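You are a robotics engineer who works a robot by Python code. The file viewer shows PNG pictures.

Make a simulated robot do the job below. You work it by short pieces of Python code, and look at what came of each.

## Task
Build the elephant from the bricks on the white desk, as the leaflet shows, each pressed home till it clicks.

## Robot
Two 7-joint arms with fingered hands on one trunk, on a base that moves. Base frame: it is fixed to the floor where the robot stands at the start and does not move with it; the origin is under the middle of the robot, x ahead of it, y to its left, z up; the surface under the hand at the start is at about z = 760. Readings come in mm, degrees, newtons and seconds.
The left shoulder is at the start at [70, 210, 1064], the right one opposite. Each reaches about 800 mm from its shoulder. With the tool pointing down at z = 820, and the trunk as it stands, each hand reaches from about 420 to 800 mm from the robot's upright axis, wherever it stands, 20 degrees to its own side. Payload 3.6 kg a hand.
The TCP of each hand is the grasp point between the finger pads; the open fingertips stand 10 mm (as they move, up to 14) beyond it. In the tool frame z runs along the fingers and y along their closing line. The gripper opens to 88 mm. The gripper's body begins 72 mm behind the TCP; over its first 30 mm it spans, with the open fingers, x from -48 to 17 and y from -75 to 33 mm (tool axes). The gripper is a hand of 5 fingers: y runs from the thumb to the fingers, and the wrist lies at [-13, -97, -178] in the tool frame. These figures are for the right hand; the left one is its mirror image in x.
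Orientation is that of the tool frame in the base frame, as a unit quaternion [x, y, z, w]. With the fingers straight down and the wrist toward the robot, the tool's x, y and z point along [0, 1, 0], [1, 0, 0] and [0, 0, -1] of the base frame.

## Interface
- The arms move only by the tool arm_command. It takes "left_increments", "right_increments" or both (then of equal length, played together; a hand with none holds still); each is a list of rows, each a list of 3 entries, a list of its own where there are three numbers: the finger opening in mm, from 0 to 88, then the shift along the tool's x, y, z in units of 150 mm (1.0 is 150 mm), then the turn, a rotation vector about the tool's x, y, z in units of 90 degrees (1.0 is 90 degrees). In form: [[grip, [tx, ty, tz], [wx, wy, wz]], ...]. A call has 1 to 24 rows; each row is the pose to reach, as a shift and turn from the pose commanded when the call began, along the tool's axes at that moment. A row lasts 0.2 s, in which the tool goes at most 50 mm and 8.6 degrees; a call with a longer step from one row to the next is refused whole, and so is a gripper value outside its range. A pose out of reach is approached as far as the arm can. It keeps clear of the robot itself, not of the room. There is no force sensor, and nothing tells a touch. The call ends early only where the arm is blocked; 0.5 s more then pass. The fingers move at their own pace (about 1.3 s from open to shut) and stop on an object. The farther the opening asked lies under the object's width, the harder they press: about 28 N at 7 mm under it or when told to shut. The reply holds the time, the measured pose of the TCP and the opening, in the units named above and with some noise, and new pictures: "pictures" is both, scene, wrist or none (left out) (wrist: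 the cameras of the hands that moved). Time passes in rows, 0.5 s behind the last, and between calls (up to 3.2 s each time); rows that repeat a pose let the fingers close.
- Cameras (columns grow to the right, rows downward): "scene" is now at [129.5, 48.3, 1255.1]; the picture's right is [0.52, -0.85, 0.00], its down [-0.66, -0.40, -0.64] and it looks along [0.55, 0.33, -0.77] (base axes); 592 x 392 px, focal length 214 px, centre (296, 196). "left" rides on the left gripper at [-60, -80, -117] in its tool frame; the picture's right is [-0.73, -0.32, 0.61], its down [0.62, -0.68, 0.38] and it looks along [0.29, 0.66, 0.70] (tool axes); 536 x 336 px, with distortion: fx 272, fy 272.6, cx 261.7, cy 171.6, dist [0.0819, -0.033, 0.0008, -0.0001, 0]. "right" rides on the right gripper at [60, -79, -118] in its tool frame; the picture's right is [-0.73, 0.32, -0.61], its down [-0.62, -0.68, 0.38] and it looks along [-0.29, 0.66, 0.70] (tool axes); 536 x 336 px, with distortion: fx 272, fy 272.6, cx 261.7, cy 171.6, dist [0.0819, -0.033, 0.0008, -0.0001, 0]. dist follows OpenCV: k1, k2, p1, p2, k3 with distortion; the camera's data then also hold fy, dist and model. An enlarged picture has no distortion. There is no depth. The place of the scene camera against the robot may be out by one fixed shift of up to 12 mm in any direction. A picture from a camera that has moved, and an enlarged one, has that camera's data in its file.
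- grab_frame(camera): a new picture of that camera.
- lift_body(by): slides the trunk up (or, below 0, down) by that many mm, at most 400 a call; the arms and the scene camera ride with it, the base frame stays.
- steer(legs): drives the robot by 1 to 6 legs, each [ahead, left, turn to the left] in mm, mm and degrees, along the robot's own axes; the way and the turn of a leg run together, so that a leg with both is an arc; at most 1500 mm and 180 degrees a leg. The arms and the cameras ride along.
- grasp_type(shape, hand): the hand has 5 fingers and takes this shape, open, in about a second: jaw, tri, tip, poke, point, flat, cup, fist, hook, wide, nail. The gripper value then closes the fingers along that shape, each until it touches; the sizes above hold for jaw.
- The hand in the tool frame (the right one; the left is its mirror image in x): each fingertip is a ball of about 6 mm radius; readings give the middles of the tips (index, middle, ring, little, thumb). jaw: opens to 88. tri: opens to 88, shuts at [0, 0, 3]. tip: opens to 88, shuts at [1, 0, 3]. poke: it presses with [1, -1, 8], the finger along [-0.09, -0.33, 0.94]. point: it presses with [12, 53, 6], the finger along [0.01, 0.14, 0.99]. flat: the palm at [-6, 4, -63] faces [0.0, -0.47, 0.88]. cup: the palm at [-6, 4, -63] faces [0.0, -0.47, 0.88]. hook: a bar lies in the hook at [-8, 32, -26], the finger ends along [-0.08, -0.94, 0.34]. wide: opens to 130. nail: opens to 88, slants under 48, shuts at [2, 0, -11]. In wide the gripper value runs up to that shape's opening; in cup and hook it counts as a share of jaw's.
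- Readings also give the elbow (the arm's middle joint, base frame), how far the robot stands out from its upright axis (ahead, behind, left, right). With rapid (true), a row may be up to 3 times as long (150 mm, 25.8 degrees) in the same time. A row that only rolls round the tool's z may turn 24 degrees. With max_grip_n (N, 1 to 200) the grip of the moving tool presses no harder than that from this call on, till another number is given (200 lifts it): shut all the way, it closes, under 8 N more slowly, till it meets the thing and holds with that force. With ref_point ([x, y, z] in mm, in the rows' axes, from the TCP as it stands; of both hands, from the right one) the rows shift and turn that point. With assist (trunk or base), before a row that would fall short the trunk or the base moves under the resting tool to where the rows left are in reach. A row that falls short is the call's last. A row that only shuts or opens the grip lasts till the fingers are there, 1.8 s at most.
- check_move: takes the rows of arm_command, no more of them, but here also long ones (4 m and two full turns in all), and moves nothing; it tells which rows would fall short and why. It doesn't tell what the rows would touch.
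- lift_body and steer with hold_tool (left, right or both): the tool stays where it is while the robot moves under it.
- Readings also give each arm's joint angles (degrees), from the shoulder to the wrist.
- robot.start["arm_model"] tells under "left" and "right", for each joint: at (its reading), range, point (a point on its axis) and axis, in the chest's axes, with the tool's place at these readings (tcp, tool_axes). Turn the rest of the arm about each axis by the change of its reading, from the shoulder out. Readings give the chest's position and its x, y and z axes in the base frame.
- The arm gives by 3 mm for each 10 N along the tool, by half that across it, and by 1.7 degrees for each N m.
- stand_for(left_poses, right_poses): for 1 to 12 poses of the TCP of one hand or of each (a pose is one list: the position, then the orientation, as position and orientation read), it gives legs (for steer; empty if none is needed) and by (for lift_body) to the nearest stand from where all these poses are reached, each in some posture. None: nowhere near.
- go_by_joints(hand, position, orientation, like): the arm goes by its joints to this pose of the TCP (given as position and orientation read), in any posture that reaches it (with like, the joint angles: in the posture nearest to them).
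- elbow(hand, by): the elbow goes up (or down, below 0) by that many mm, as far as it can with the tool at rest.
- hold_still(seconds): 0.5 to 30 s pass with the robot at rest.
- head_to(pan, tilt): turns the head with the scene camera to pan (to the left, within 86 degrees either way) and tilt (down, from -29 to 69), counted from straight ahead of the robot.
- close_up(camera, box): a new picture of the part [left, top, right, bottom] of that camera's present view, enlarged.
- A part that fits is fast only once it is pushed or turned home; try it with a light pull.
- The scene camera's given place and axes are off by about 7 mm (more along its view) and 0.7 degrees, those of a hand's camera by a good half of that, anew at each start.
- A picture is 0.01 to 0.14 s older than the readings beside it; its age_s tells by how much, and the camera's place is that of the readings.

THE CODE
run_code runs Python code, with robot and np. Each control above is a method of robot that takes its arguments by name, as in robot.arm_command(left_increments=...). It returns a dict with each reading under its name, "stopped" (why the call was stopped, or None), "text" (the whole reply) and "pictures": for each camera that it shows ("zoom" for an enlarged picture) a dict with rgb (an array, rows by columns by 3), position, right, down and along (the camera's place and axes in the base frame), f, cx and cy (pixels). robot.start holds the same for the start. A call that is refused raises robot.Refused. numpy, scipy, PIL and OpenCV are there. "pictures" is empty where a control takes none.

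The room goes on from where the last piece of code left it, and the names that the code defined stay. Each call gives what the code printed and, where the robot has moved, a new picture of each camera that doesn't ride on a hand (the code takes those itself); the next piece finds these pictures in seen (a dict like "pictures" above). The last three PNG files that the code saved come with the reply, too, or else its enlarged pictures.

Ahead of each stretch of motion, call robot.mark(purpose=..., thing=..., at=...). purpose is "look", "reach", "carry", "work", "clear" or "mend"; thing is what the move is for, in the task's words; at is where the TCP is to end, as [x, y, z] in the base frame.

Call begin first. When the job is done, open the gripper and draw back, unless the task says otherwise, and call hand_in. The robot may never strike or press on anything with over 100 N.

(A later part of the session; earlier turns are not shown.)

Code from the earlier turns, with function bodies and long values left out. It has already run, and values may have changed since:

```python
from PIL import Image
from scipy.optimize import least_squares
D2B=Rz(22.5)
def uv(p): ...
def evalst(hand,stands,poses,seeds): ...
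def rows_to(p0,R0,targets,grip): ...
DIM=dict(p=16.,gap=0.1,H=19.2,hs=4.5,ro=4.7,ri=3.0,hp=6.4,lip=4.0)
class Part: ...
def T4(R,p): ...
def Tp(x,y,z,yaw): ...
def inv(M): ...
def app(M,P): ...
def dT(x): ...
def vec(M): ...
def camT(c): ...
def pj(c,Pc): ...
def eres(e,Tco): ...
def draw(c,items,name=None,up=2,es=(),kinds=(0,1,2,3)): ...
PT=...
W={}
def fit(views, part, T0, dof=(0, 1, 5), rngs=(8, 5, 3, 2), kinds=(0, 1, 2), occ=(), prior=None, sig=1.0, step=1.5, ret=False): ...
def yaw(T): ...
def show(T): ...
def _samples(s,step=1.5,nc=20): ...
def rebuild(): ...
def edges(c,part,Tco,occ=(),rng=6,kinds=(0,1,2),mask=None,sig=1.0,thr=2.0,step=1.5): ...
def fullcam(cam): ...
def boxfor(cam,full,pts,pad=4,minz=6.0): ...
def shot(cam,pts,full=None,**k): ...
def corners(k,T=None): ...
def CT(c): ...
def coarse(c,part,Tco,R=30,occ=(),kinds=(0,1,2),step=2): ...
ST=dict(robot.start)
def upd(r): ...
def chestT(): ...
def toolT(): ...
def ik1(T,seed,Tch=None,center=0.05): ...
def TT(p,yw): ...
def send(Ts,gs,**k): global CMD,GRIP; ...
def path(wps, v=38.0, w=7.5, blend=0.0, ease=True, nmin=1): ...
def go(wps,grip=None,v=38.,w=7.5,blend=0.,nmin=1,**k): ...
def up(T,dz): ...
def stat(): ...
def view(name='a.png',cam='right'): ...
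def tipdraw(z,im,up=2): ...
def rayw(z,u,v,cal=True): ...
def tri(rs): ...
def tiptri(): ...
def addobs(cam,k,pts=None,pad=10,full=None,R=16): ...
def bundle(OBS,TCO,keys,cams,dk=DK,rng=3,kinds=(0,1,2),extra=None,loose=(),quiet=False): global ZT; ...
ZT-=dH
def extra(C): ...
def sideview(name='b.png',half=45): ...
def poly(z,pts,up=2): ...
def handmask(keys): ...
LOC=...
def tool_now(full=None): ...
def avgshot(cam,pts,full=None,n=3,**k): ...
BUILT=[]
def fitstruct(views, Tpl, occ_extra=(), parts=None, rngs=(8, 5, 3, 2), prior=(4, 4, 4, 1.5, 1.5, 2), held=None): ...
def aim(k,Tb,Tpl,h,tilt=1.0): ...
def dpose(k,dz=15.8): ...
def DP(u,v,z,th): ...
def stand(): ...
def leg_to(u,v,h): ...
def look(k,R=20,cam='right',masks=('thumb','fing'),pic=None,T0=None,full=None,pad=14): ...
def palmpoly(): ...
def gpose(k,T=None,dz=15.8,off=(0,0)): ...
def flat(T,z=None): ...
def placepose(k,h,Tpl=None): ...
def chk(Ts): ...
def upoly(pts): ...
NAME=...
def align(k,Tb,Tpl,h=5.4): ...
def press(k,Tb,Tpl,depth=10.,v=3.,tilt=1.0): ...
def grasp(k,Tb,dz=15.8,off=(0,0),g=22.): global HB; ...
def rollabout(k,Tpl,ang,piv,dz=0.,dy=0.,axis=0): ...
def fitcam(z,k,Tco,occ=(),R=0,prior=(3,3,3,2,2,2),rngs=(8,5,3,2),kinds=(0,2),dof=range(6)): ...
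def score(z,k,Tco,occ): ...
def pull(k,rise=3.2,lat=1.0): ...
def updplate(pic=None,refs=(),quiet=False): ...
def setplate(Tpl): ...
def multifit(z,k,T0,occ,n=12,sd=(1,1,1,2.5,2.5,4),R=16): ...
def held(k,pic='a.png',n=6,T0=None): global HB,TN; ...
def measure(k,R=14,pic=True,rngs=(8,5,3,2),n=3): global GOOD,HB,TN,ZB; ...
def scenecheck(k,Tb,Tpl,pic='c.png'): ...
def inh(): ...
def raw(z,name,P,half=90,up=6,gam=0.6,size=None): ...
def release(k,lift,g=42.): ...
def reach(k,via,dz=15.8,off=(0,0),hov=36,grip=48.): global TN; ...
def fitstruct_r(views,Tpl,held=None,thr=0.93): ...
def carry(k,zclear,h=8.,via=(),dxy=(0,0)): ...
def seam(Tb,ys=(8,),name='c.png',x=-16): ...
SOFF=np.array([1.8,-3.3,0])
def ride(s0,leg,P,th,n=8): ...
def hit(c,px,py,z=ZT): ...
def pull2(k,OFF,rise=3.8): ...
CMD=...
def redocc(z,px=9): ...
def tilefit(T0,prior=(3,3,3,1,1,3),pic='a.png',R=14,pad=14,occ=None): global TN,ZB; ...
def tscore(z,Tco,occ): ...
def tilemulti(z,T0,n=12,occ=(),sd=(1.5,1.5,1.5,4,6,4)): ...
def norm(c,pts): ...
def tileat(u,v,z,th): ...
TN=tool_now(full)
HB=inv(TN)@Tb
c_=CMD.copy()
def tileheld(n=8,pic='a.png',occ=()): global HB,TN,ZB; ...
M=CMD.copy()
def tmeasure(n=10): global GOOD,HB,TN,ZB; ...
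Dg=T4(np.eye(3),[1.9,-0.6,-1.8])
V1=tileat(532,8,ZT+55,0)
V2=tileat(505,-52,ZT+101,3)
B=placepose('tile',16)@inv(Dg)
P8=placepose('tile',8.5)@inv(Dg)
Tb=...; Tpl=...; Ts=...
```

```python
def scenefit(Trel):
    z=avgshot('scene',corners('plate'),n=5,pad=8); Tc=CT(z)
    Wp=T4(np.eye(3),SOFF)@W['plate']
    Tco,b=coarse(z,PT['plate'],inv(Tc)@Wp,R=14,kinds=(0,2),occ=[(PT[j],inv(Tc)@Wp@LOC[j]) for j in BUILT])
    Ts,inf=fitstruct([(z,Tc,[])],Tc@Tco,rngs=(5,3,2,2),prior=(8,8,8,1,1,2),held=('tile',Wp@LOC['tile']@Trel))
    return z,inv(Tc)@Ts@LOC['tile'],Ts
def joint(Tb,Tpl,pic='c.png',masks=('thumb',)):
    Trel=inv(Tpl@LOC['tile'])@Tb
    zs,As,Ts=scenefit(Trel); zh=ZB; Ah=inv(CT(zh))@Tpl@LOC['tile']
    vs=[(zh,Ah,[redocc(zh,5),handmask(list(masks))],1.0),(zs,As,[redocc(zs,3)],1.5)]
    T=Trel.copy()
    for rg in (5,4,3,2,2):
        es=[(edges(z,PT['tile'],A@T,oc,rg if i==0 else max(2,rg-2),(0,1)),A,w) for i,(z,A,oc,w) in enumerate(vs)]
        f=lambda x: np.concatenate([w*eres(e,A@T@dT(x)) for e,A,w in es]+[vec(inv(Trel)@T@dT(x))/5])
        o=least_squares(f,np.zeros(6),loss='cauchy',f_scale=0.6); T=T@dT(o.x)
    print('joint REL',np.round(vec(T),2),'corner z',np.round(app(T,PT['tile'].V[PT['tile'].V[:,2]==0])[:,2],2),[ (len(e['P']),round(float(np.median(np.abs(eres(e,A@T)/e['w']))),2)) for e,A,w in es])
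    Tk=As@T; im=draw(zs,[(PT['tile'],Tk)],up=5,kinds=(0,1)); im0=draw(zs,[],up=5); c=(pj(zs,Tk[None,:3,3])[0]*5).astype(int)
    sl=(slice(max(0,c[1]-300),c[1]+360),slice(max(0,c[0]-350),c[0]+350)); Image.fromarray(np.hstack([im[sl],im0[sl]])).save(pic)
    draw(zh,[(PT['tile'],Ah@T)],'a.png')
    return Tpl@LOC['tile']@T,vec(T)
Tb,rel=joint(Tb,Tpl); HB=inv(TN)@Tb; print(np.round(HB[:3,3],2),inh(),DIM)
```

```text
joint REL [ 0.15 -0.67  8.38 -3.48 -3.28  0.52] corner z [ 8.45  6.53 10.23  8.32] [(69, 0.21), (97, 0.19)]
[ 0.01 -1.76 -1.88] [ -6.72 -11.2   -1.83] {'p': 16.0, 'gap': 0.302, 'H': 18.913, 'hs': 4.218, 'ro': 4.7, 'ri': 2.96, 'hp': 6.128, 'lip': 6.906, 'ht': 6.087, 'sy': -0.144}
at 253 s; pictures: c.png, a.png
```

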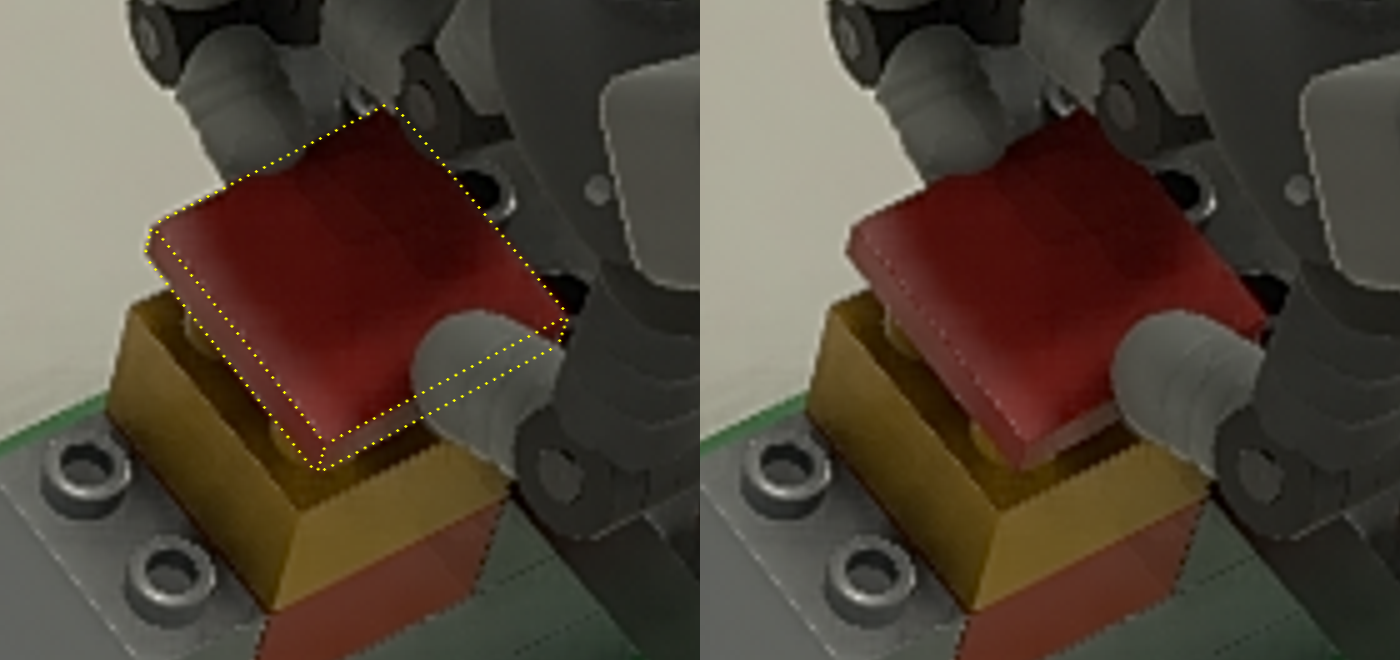

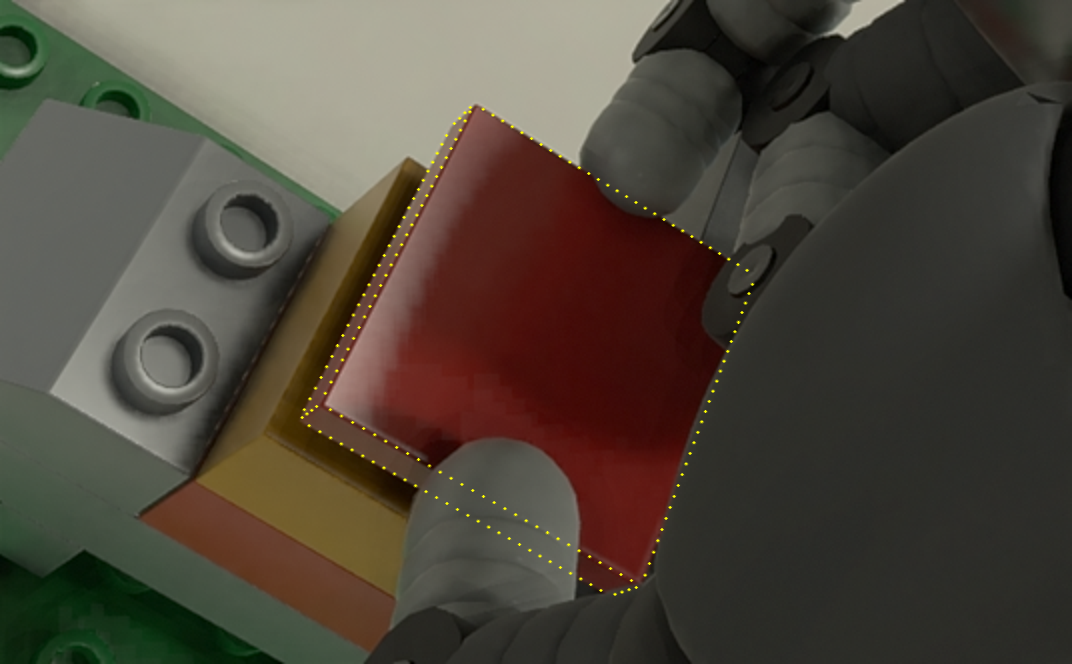

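```python
robot.mark(purpose='work',thing=NAME['tile'],at=placepose('tile',0,Tpl)[:3,3].tolist())
go([aim('tile',Tb,Tpl,5.0)],grip=0.,v=4,w=3); stat()
Tb,Tpl,rel=tmeasure(n=6)
Tb,rel=joint(Tb,Tpl); HB=inv(TN)@Tb; print(np.round(HB[:3,3],2),inh())
```

```text
t 254.2 pos [501.2, 87.6, 844.7] err [ 1.33  0.12 -1.   -0.46 -0.26  0.11] gap 26.1 tips [[1.9, 17.3, -10.7], [-6.5, -3.5, -45.0], [0.9, -21.1, -11.5]] q [52.3, 107.9, -98.4, 121.7, 40.9, -19.1, 69.2] elbow [334.8, -160.2, 1234.8]
[49, 41, 41, 41, 35, 28] (216, 0.02, 0.97)
plate (1805, 0.22, 0.92) ([506.9, 72.36, 759.5], np.float64(27.99), 'tilt', [-0.05, -0.01])
REL [-0.61  0.5   5.86  2.01  0.76  0.06] corner z [5.52 6.62 5.1  6.2 ] inhand [ 0.31 -2.44 -2.65] [-5.81 -9.18 -1.89] moved [-0.57  0.16  0.89  2.03  0.88  0.03] TN [ 2.02 -0.69 -1.73 -0.43 -0.17  0.14]
joint REL [ 0.21  0.2   4.48 -0.3  -0.94  0.28] corner z [4.31 4.14 4.82 4.65] [(69, 0.31), (101, 0.18)]
[-0.22 -1.45 -1.45] [ -7.52 -11.48  -2.14]
at 254 s; pictures: scene, b.png, c.png, a.png
```

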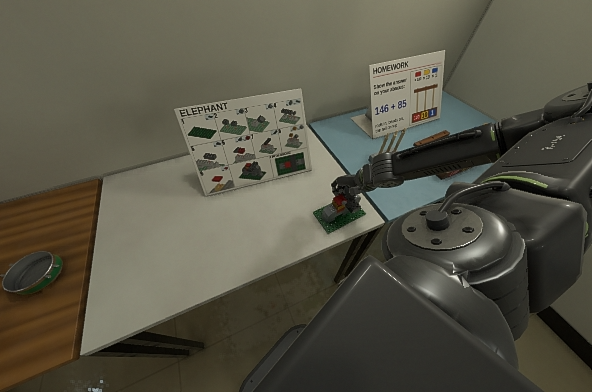

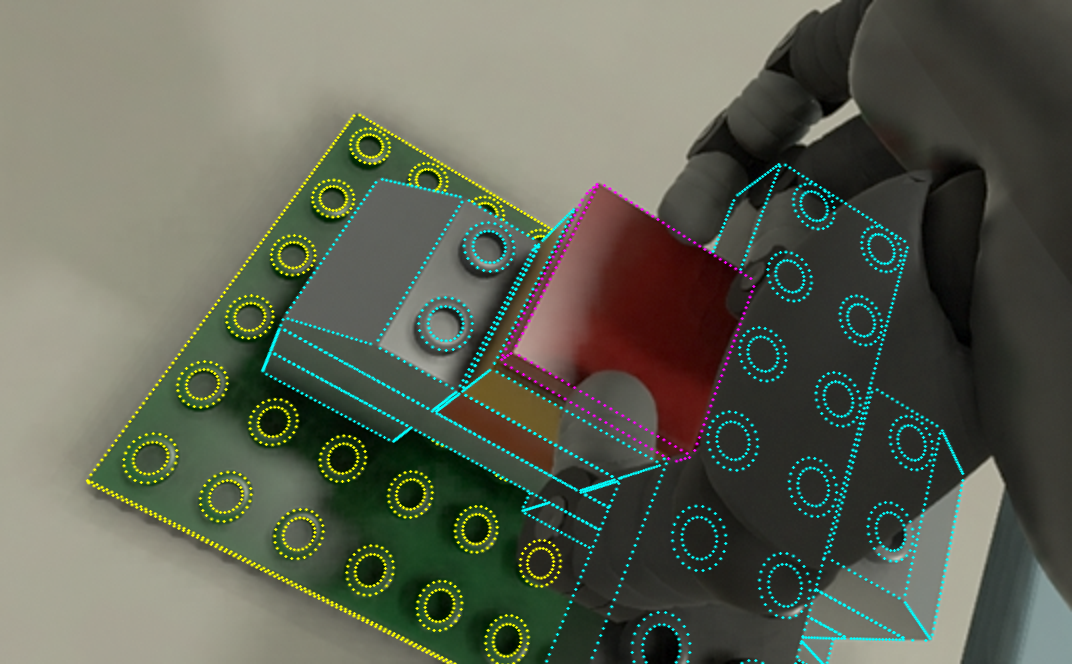

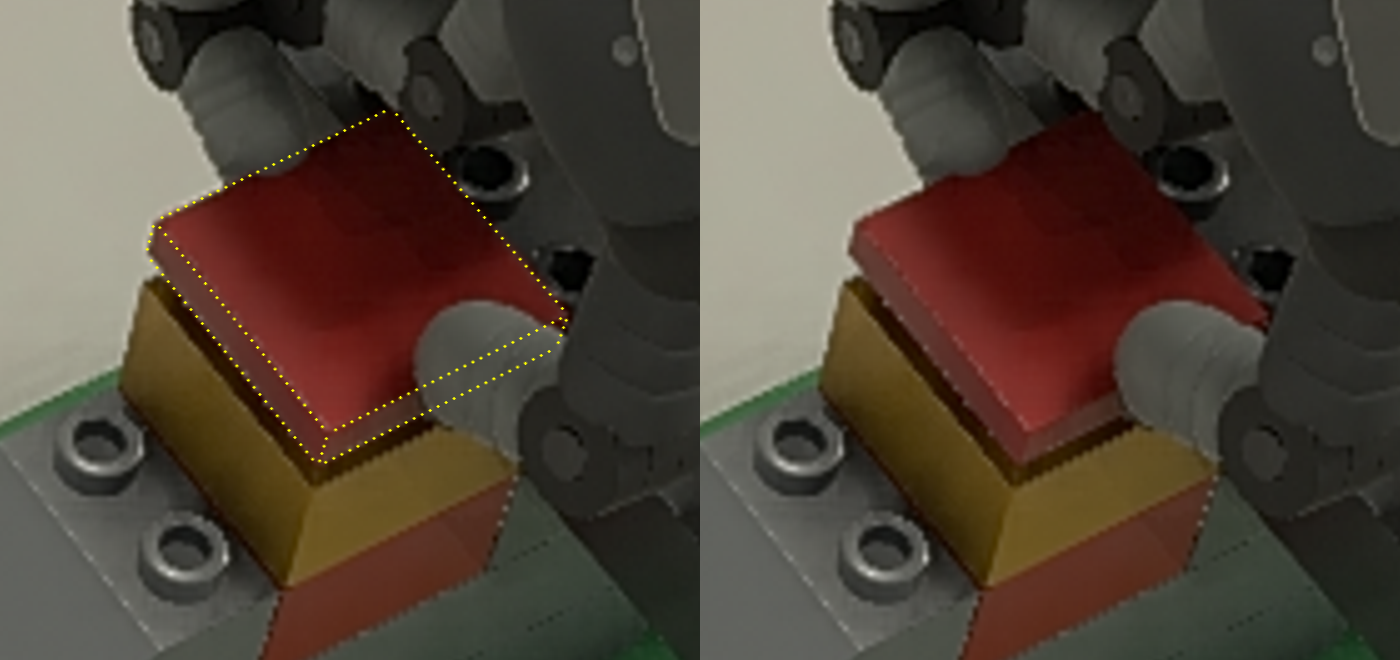

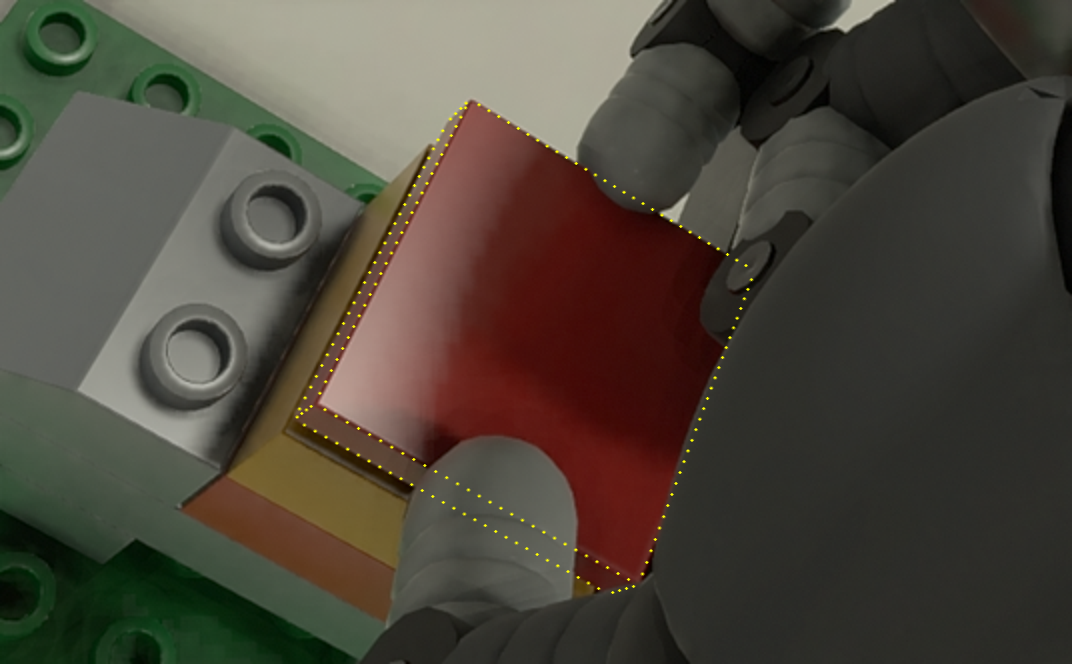

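```python
A=aim('tile',Tb,Tpl,4.2,tilt=0.6); Bq=up(A,-3.4)
Ts=path([A,Bq],v=2)+[Bq]; send(Ts,[0.]*len(Ts)); stat()
Tb,Tpl,rel=tmeasure(n=6)
Tb,rel=joint(Tb,Tpl); HB=inv(TN)@Tb; print(np.round(HB[:3,3],2),inh())
```

```text
t 255.2 pos [499.4, 88.0, 843.1] err [ 3.05 -1.34 -2.61 -0.43 -0.25 -0.16] gap 26.3 tips [[1.9, 17.3, -10.7], [-6.5, -3.5, -45.0], [0.8, -21.1, -12.5]] q [51.5, 107.4, -97.9, 121.2, 42.1, -18.8, 68.5] elbow [336.7, -156.7, 1233.3]
[49, 45, 40, 38, 37, 22] (210, 0.01, 0.99)
plate (1820, 0.23, 0.91) ([506.8, 73.33, 759.78], np.float64(28.02), 'tilt', [-0.17, 0.07])
REL [-0.09  0.8   5.37 -3.01 10.77 -1.26] corner z [9.14 7.44 3.3  1.59] inhand [ 0.79 -1.57 -4.38] [  3.46 -14.45   0.81] moved [ 0.31  0.41  3.05 -2.94 11.23 -1.63] TN [ 3.82 -1.08 -3.11 -0.49 -0.28 -0.29]
joint REL [ 0.54  0.6   3.98 -2.84  9.65 -1.23] corner z [7.4  5.8  2.16 0.56] [(65, 0.26), (93, 0.65)]
[ 0.36 -0.77 -3.14] [  2.34 -14.28   0.65]
at 255 s; pictures: scene, b.png, c.png, a.png
```

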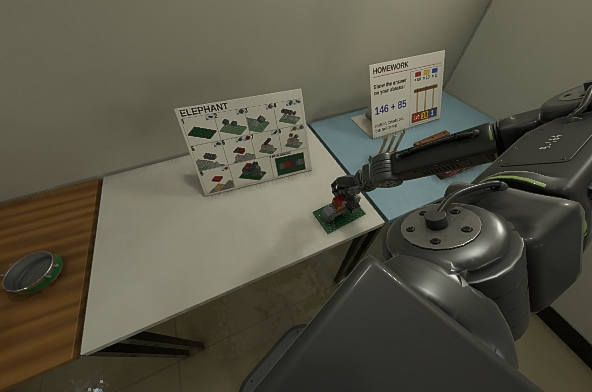

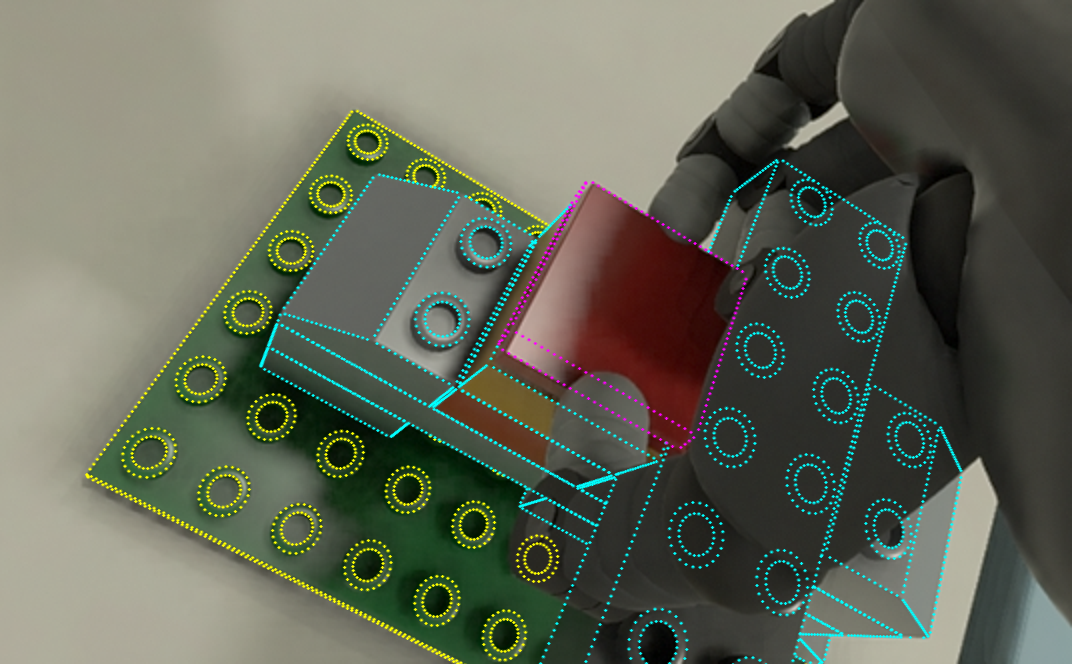

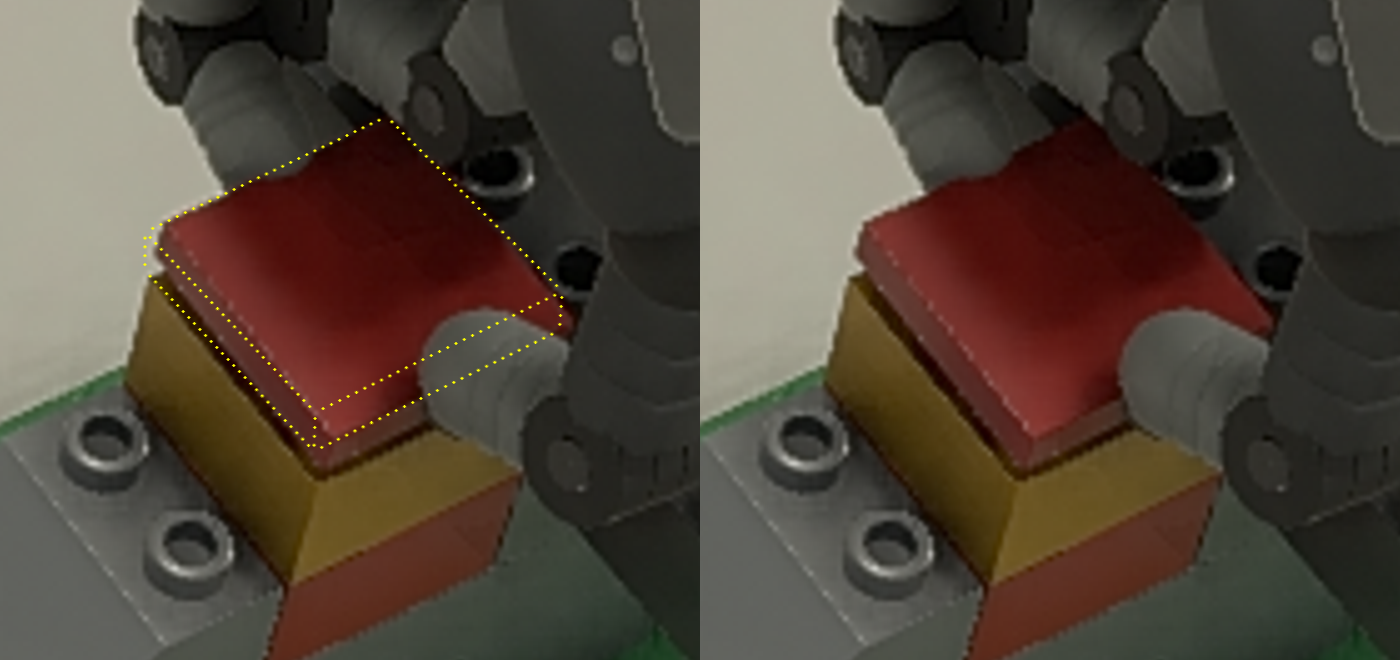

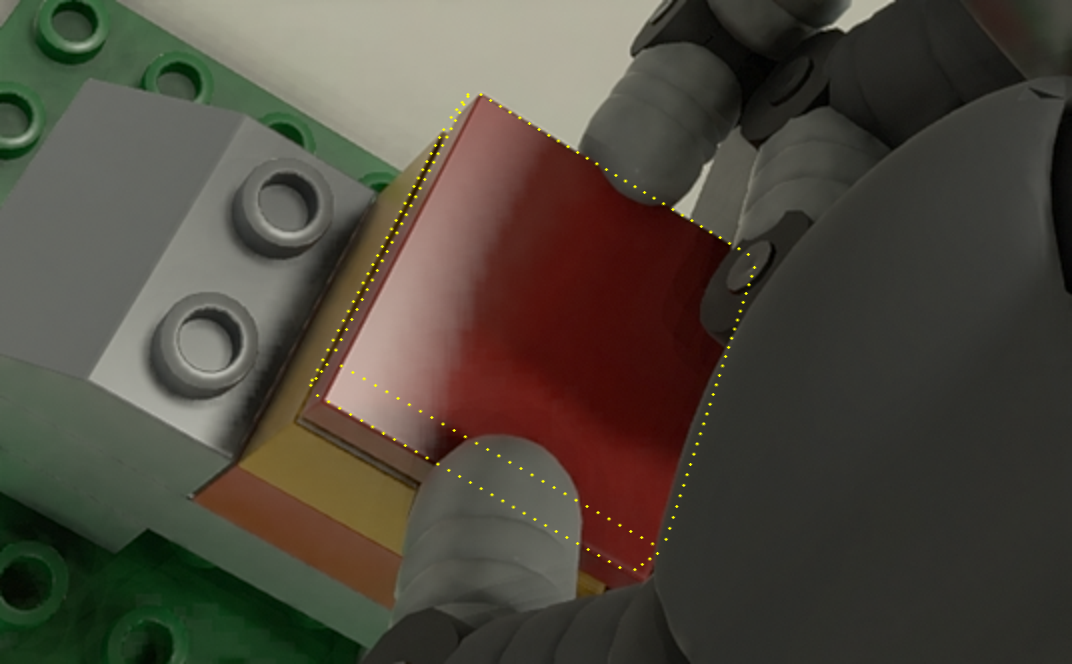

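```python
Tb,rel=joint(Tpl@LOC['tile']@Tp(0,0,3,0),Tpl); HB=inv(TN)@Tb; print(np.round(HB[:3,3],2),inh())
```

```text
joint REL [ 0.01  0.06  3.49 -0.56 -1.38  0.13] corner z [3.27 2.96 4.02 3.71] [(70, 0.33), (98, 0.15)]
[-0.3  -1.22 -2.71] [ -8.48 -11.97  -1.95]
at 255 s; pictures: c.png, a.png
```

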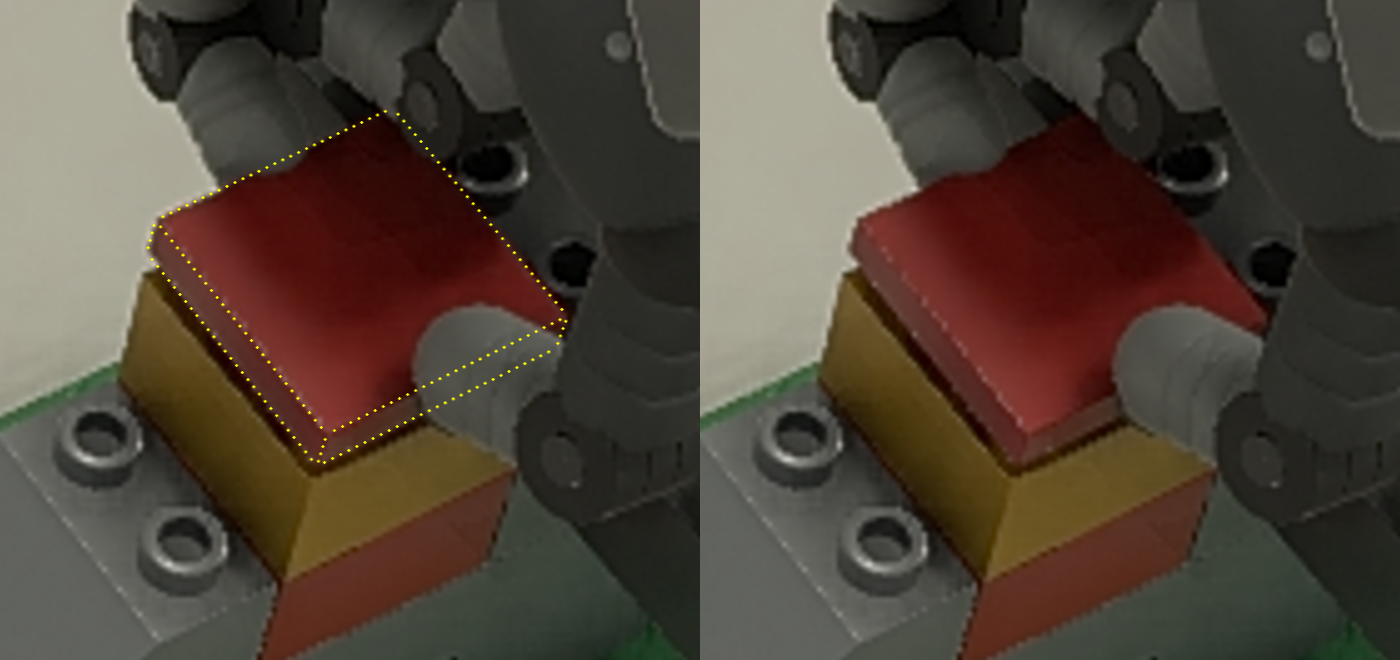

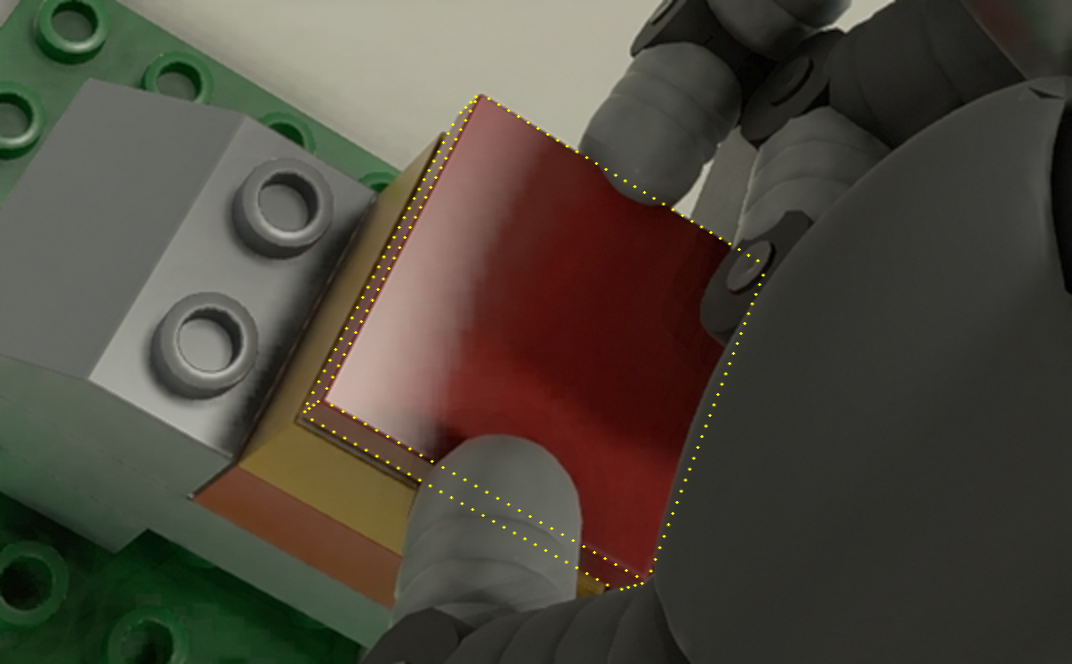

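```python
Tt=Tpl@LOC['tile']
def over(Tt,h,off=(1.5,0)): return TT(app(Tt,[0,0,h]),yaw(Tt))@T4(np.eye(3),[-off[0],-off[1],0])
Dg=T4(np.eye(3),[1.8,-1.0,-1.6])
Hh=over(Tt,12.5)@inv(Dg)
robot.mark(purpose='work',thing=NAME['tile'],at=over(Tt,3.1)[:3,3].tolist())
r1=up(CMD,1.2)
send([r1,r1],[0.,40.])
Ts=path([up(CMD,6),Hh],v=6,w=7,blend=0.2)
print(len(Ts),chk(Ts))
send(Ts+[Hh],[40.]*len(Ts)+[8.],max_grip_n=200); stat()
full=fullcam('right'); TN=tool_now(full); print('TN',np.round(vec(inv(CMD)@TN),2))
c=view('b.png','right')
zs,As,Ts_=scenefit(Tp(0,0,3.5,0)); Tk=As@Tp(0,0,3.5,0)
im=draw(zs,[(PT['tile'],Tk)],up=5,kinds=(0,1)); im0=draw(zs,[],up=5); c_=(pj(zs,Tk[None,:3,3])[0]*5).astype(int)
sl=(slice(max(0,c_[1]-300),c_[1]+360),slice(max(0,c_[0]-350),c_[0]+350)); Image.fromarray(np.hstack([im[sl],im0[sl]])).save('c.png'); print(show(Ts_))
```

```text
5 True
t 259.8 pos [500.0, 86.3, 854.5] err [ 1.71 -0.7  -0.65 -0.35  0.08  0.12] gap 7.6 tips [[2.8, 9.1, -11.4], [-7.5, -3.6, -39.2], [1.7, -11.1, -11.8]] q [62.5, 109.6, -107.5, 129.6, 15.9, -32.5, 81.8] elbow [320.6, -171.2, 1226.8]
TN [ 2.45 -0.2  -1.39 -0.4  -0.08  0.14]
([509.08, 69.67, 759.43], np.float64(27.92), 'tilt', [0.01, -0.01])
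at 260 s; pictures: scene, b.png, c.png
```

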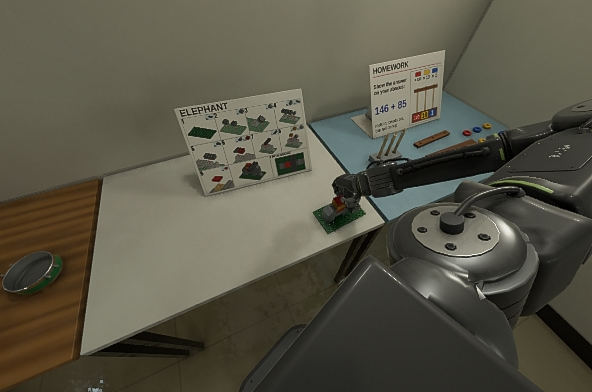

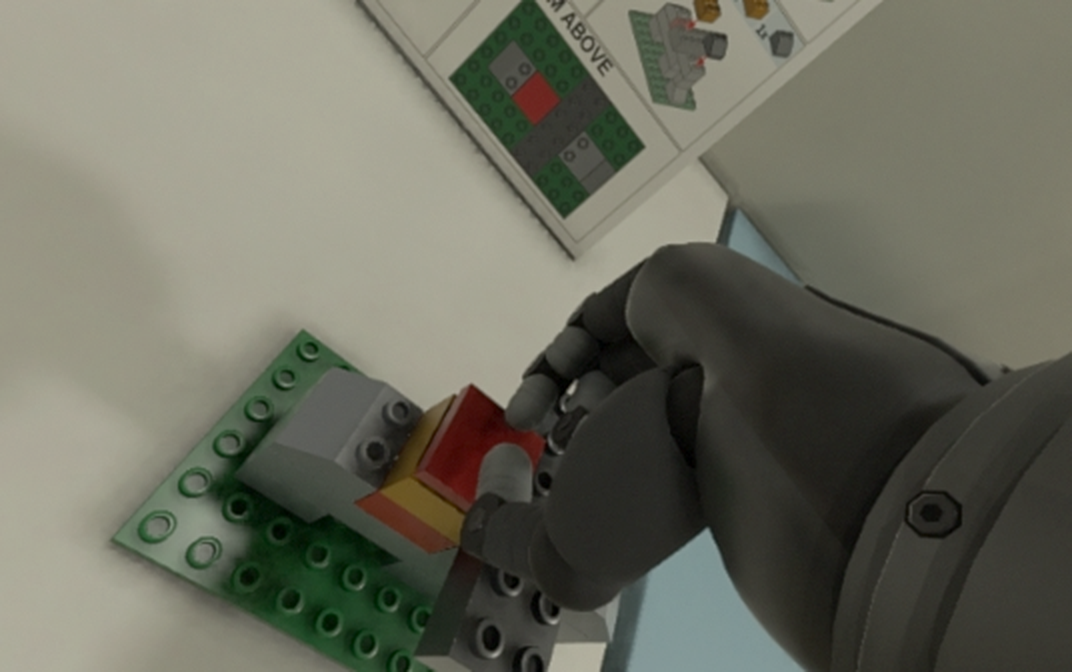

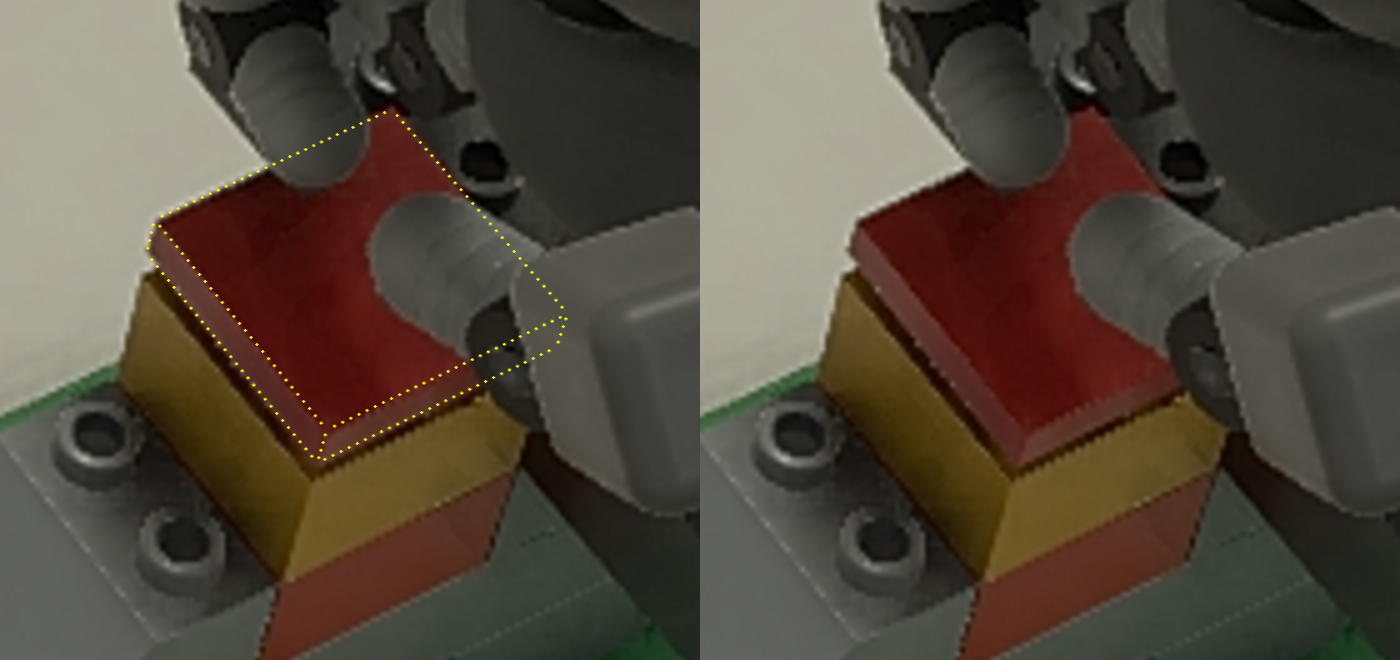

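```python
def handplate(h):
    global TN
    full=fullcam('right'); TN=tool_now(full); mk=[handmask(['thumb','fing'])]
    z2=avgshot('right',corners('plate'),full,n=2); z3=avgshot('right',app(W['plate']@LOC['tile'],np.array([[40,45,0],[-40,45,0],[-40,-30,-10],[30,-20,20]])),full,n=2); Tc=CT(z2)
    Tpl,info=fitstruct_r([(z2,Tc,mk),(z3,Tc,mk)],W['plate'],held=('tile',W['plate']@LOC['tile']@Tp(0,0,h,0)))
    print('plate',info,show(Tpl)); return Tpl,info
Tpl,info=handplate(3.4); Tt=Tpl@LOC['tile']
tips=app(inv(Tt)@TN,np.array(ST['right_fingertips'])[[0,4]]); print('tips in seat frame',np.round(tips,1),'tcp',np.round((inv(Tt)@TN)[:3,3],2))
mid=app(inv(Tt)@TN,np.array([[1.9,-0.6,-3.5]]))[0]; print('mid',np.round(mid,2))
if info[2]>0.85 and np.abs(mid[:2]).max()<3:
    A=CMD.copy(); A[:3,3]+=Tt[:3,:3]@np.array([-mid[0],-mid[1],10.3-mid[2]])
    Bq=up(A,-(10.3-6.1)-10.0)
    Ts=path([A,Bq],v=3)+[Bq]; send(Ts,[8.]*len(Ts)); stat()
    Tpl,info=handplate(0); Tt=Tpl@LOC['tile']; print('defl',np.round(vec(inv(CMD)@TN),2),'tcp',np.round((inv(Tt)@TN)[:3,3],2))
    z=avgshot('right',corners('tile',Tt),pad=14,n=5); raw(z,'a.png',app(Tt,[-6,6,0]),half=130,up=3)
    zs,As,Ts_=scenefit(np.eye(4)); Tk=As
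    im=draw(zs,[(PT['tile'],Tk)],up=5,kinds=(0,1)); im0=draw(zs,[],up=5); c_=(pj(zs,Tk[None,:3,3])[0]*5).astype(int)
    sl=(slice(max(0,c_[1]-300),c_[1]+360),slice(max(0,c_[0]-350),c_[0]+350)); Image.fromarray(np.hstack([im[sl],im0[sl]])).save('c.png'); print(show(Ts_))
```

```text
plate (1988, 0.26, 0.89) ([506.73, 72.52, 758.89], np.float64(27.97), 'tilt', [-0.04, 0.13])
tips in seat frame [[ 10.    2.6  24.6]
 [-10.2   1.5  24.9]] tcp [ 0.97 -0.16 13.18]
mid [ 0.35  1.73 16.68]
t 262.5 pos [501.3, 86.8, 840.5] err [ 3.29  1.04 -7.22 -0.77  0.06  0.12] gap 6.5 tips [[4.5, 5.0, -13.7], [-7.2, -3.1, -45.6], [1.2, -4.6, -15.1]] q [64.2, 107.5, -111.5, 127.3, 10.7, -31.8, 86.2] elbow [327.1, -166.6, 1213.9]
plate (1874, 0.26, 0.89) ([507.12, 73.25, 759.19], np.float64(27.89), 'tilt', [-0.12, 0.03])
defl [ 4.07  0.94 -7.7  -0.92  0.1   0.17] tcp [ 1.22 -0.65 -1.4 ]
([508.97, 69.7, 759.5], np.float64(27.9), 'tilt', [0.06, -0.01])
at 262 s; pictures: scene, a.png, c.png
```

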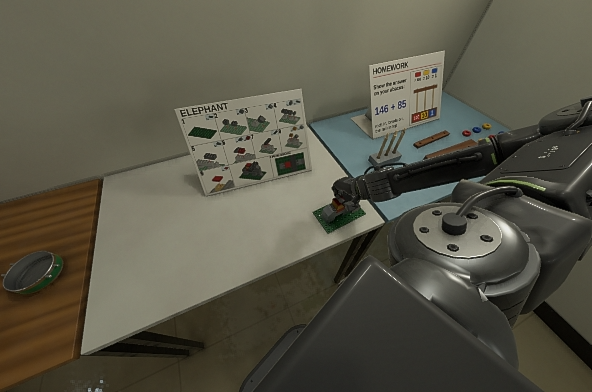

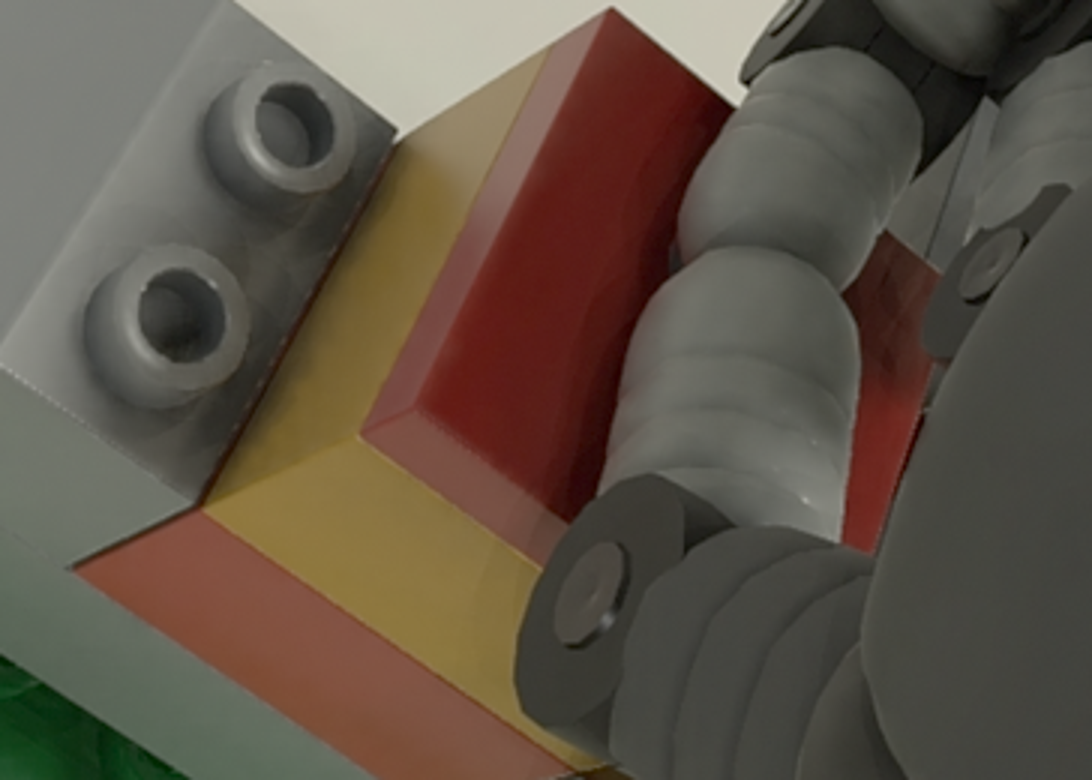

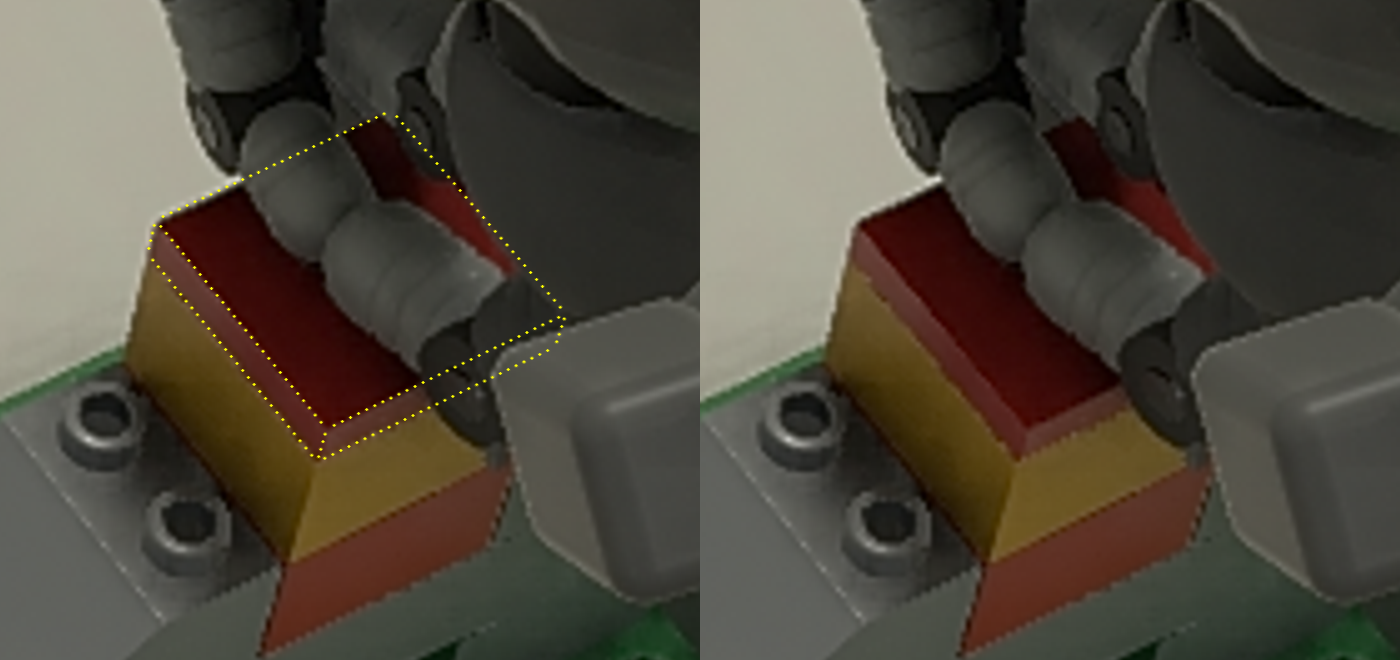

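```python
Dg=T4(np.eye(3),[2.3,-0.4,-1.4])
U=over(Tt,7.0,off=(1.3,-0.6))@inv(Dg); L=over(Tt,-1.0,off=(1.3,-0.6))@inv(Dg)
Ts=path([U],v=7); send(Ts+[U,U],[8.]*(len(Ts)+1)+[40.])
send([up(L,3),L,L,L,L,L,up(L,1.5),up(L,3.2),up(L,3.2)],[40.,40.,40.,0.,0.,0.,0.,0.,0.],max_grip_n=6); stat()
Tpl2,info=handplate(0); Tt2=Tpl2@LOC['tile']; print('defl',np.round(vec(inv(CMD)@TN),2),'tcp',np.round((inv(Tt2)@TN)[:3,3],2))
z=avgshot('right',corners('tile',Tt2),pad=14,n=5); raw(z,'a.png',app(Tt2,[-6,6,0]),half=130,up=3)
zs,As,Ts_=scenefit(np.eye(4)); Tk=As
im=draw(zs,[(PT['tile'],Tk)],up=5,kinds=(0,1)); im0=draw(zs,[],up=5); c_=(pj(zs,Tk[None,:3,3])[0]*5).astype(int)
sl=(slice(max(0,c_[1]-300),c_[1]+360),slice(max(0,c_[0]-350),c_[0]+350)); Image.fromarray(np.hstack([im[sl],im0[sl]])).save('c.png'); print(show(Ts_))
```

```text
t 267.3 pos [499.9, 87.4, 845.9] err [ 3.36 -0.63 -2.72 -0.51  0.04 -0.  ] gap 25.5 tips [[2.3, 18.0, -10.3], [-6.6, -2.6, -47.6], [0.3, -20.9, -10.4]] q [63.2, 108.0, -109.9, 128.1, 12.6, -32.3, 84.7] elbow [329.0, -166.2, 1218.1]
plate (1862, 0.27, 0.9) ([506.52, 72.84, 760.6], np.float64(28.34), 'tilt', [0.22, -0.73])
defl [ 1.71 -0.59 -1.12 -0.37 -0.08  0.12] tcp [ 1.33 -0.6   0.3 ]
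([508.76, 71.16, 760.85], np.float64(28.42), 'tilt', [0.28, -0.91])
at 267 s; pictures: scene, a.png, c.png
```

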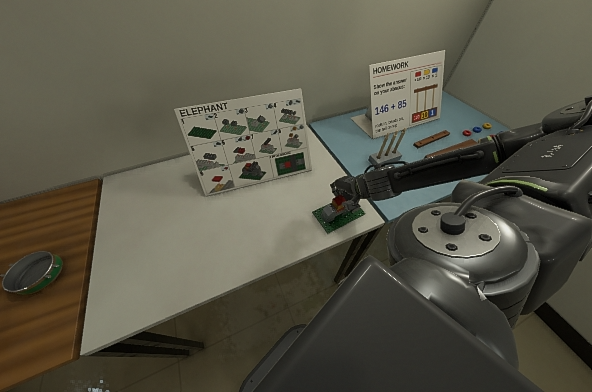

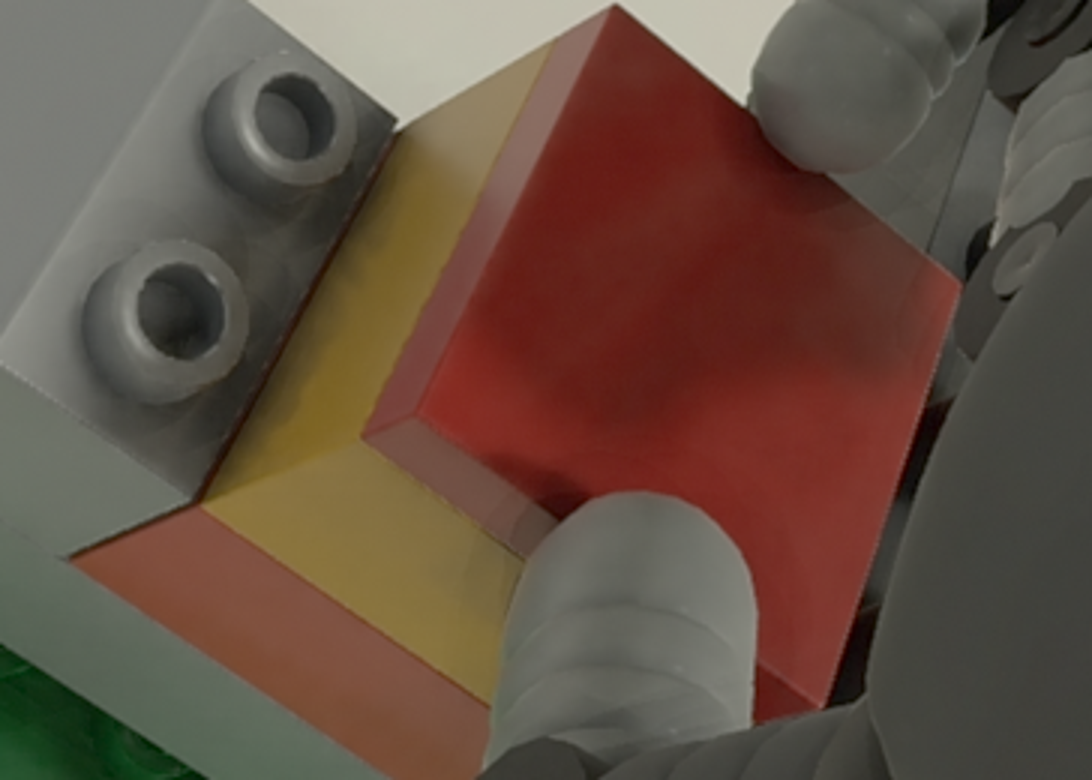

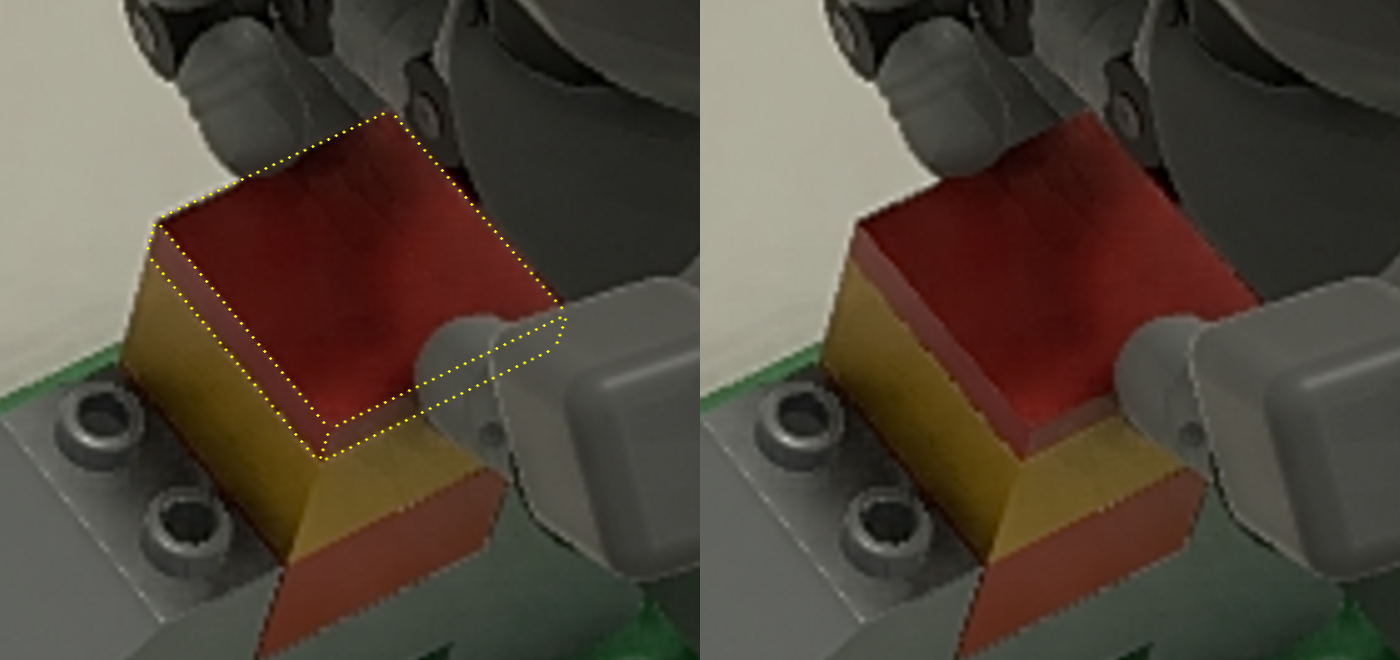

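```python
F=DP(455,-235,960,35)
robot.mark(purpose='clear',thing=NAME['tile'],at=F[:3,3].tolist())
Tr=up(CMD,-1.6); send([Tr,Tr],[0.,42.]); BUILT.append('tile')
pre=[up(CMD,6),up(CMD,18)]; wp=[up(CMD,50),F]
if chk(pre+wp):
    c0=CMD; CMD=pre[-1]; Ts=path(wp,v=34,blend=0.4); CMD=c0
    send(pre+Ts,[42.,42.,46.]+[88.]*(len(Ts)-1),max_grip_n=200); stat()
Tpl=updplate('a.png'); setplate(Tpl)
z=avgshot('scene',corners('plate'),n=5,pad=8); raw(z,'b.png',app(Tpl,[0,0,35]),half=170,up=3)
c=view('c.png','right')
```

```text
t 271.4 pos [506.8, -41.5, 961.2] err [ 3.75 -0.63 -1.2   0.    0.    0.13] gap 87.7 tips [[1.0, 48.9, 1.3], [-6.9, -3.0, -39.8], [0.1, -49.8, 1.7]] q [14.2, 133.2, -82.1, 113.1, 34.1, 31.1, 52.2] elbow [302.6, -109.4, 1385.5]
plate by scene (6, -2) ([508.88, 68.79, 759.18], np.float64(27.41), 'tilt', [0.0, 0.01]) (1864, 0.17, 0.96)
at 271 s; pictures: scene, a.png, b.png, c.png
```

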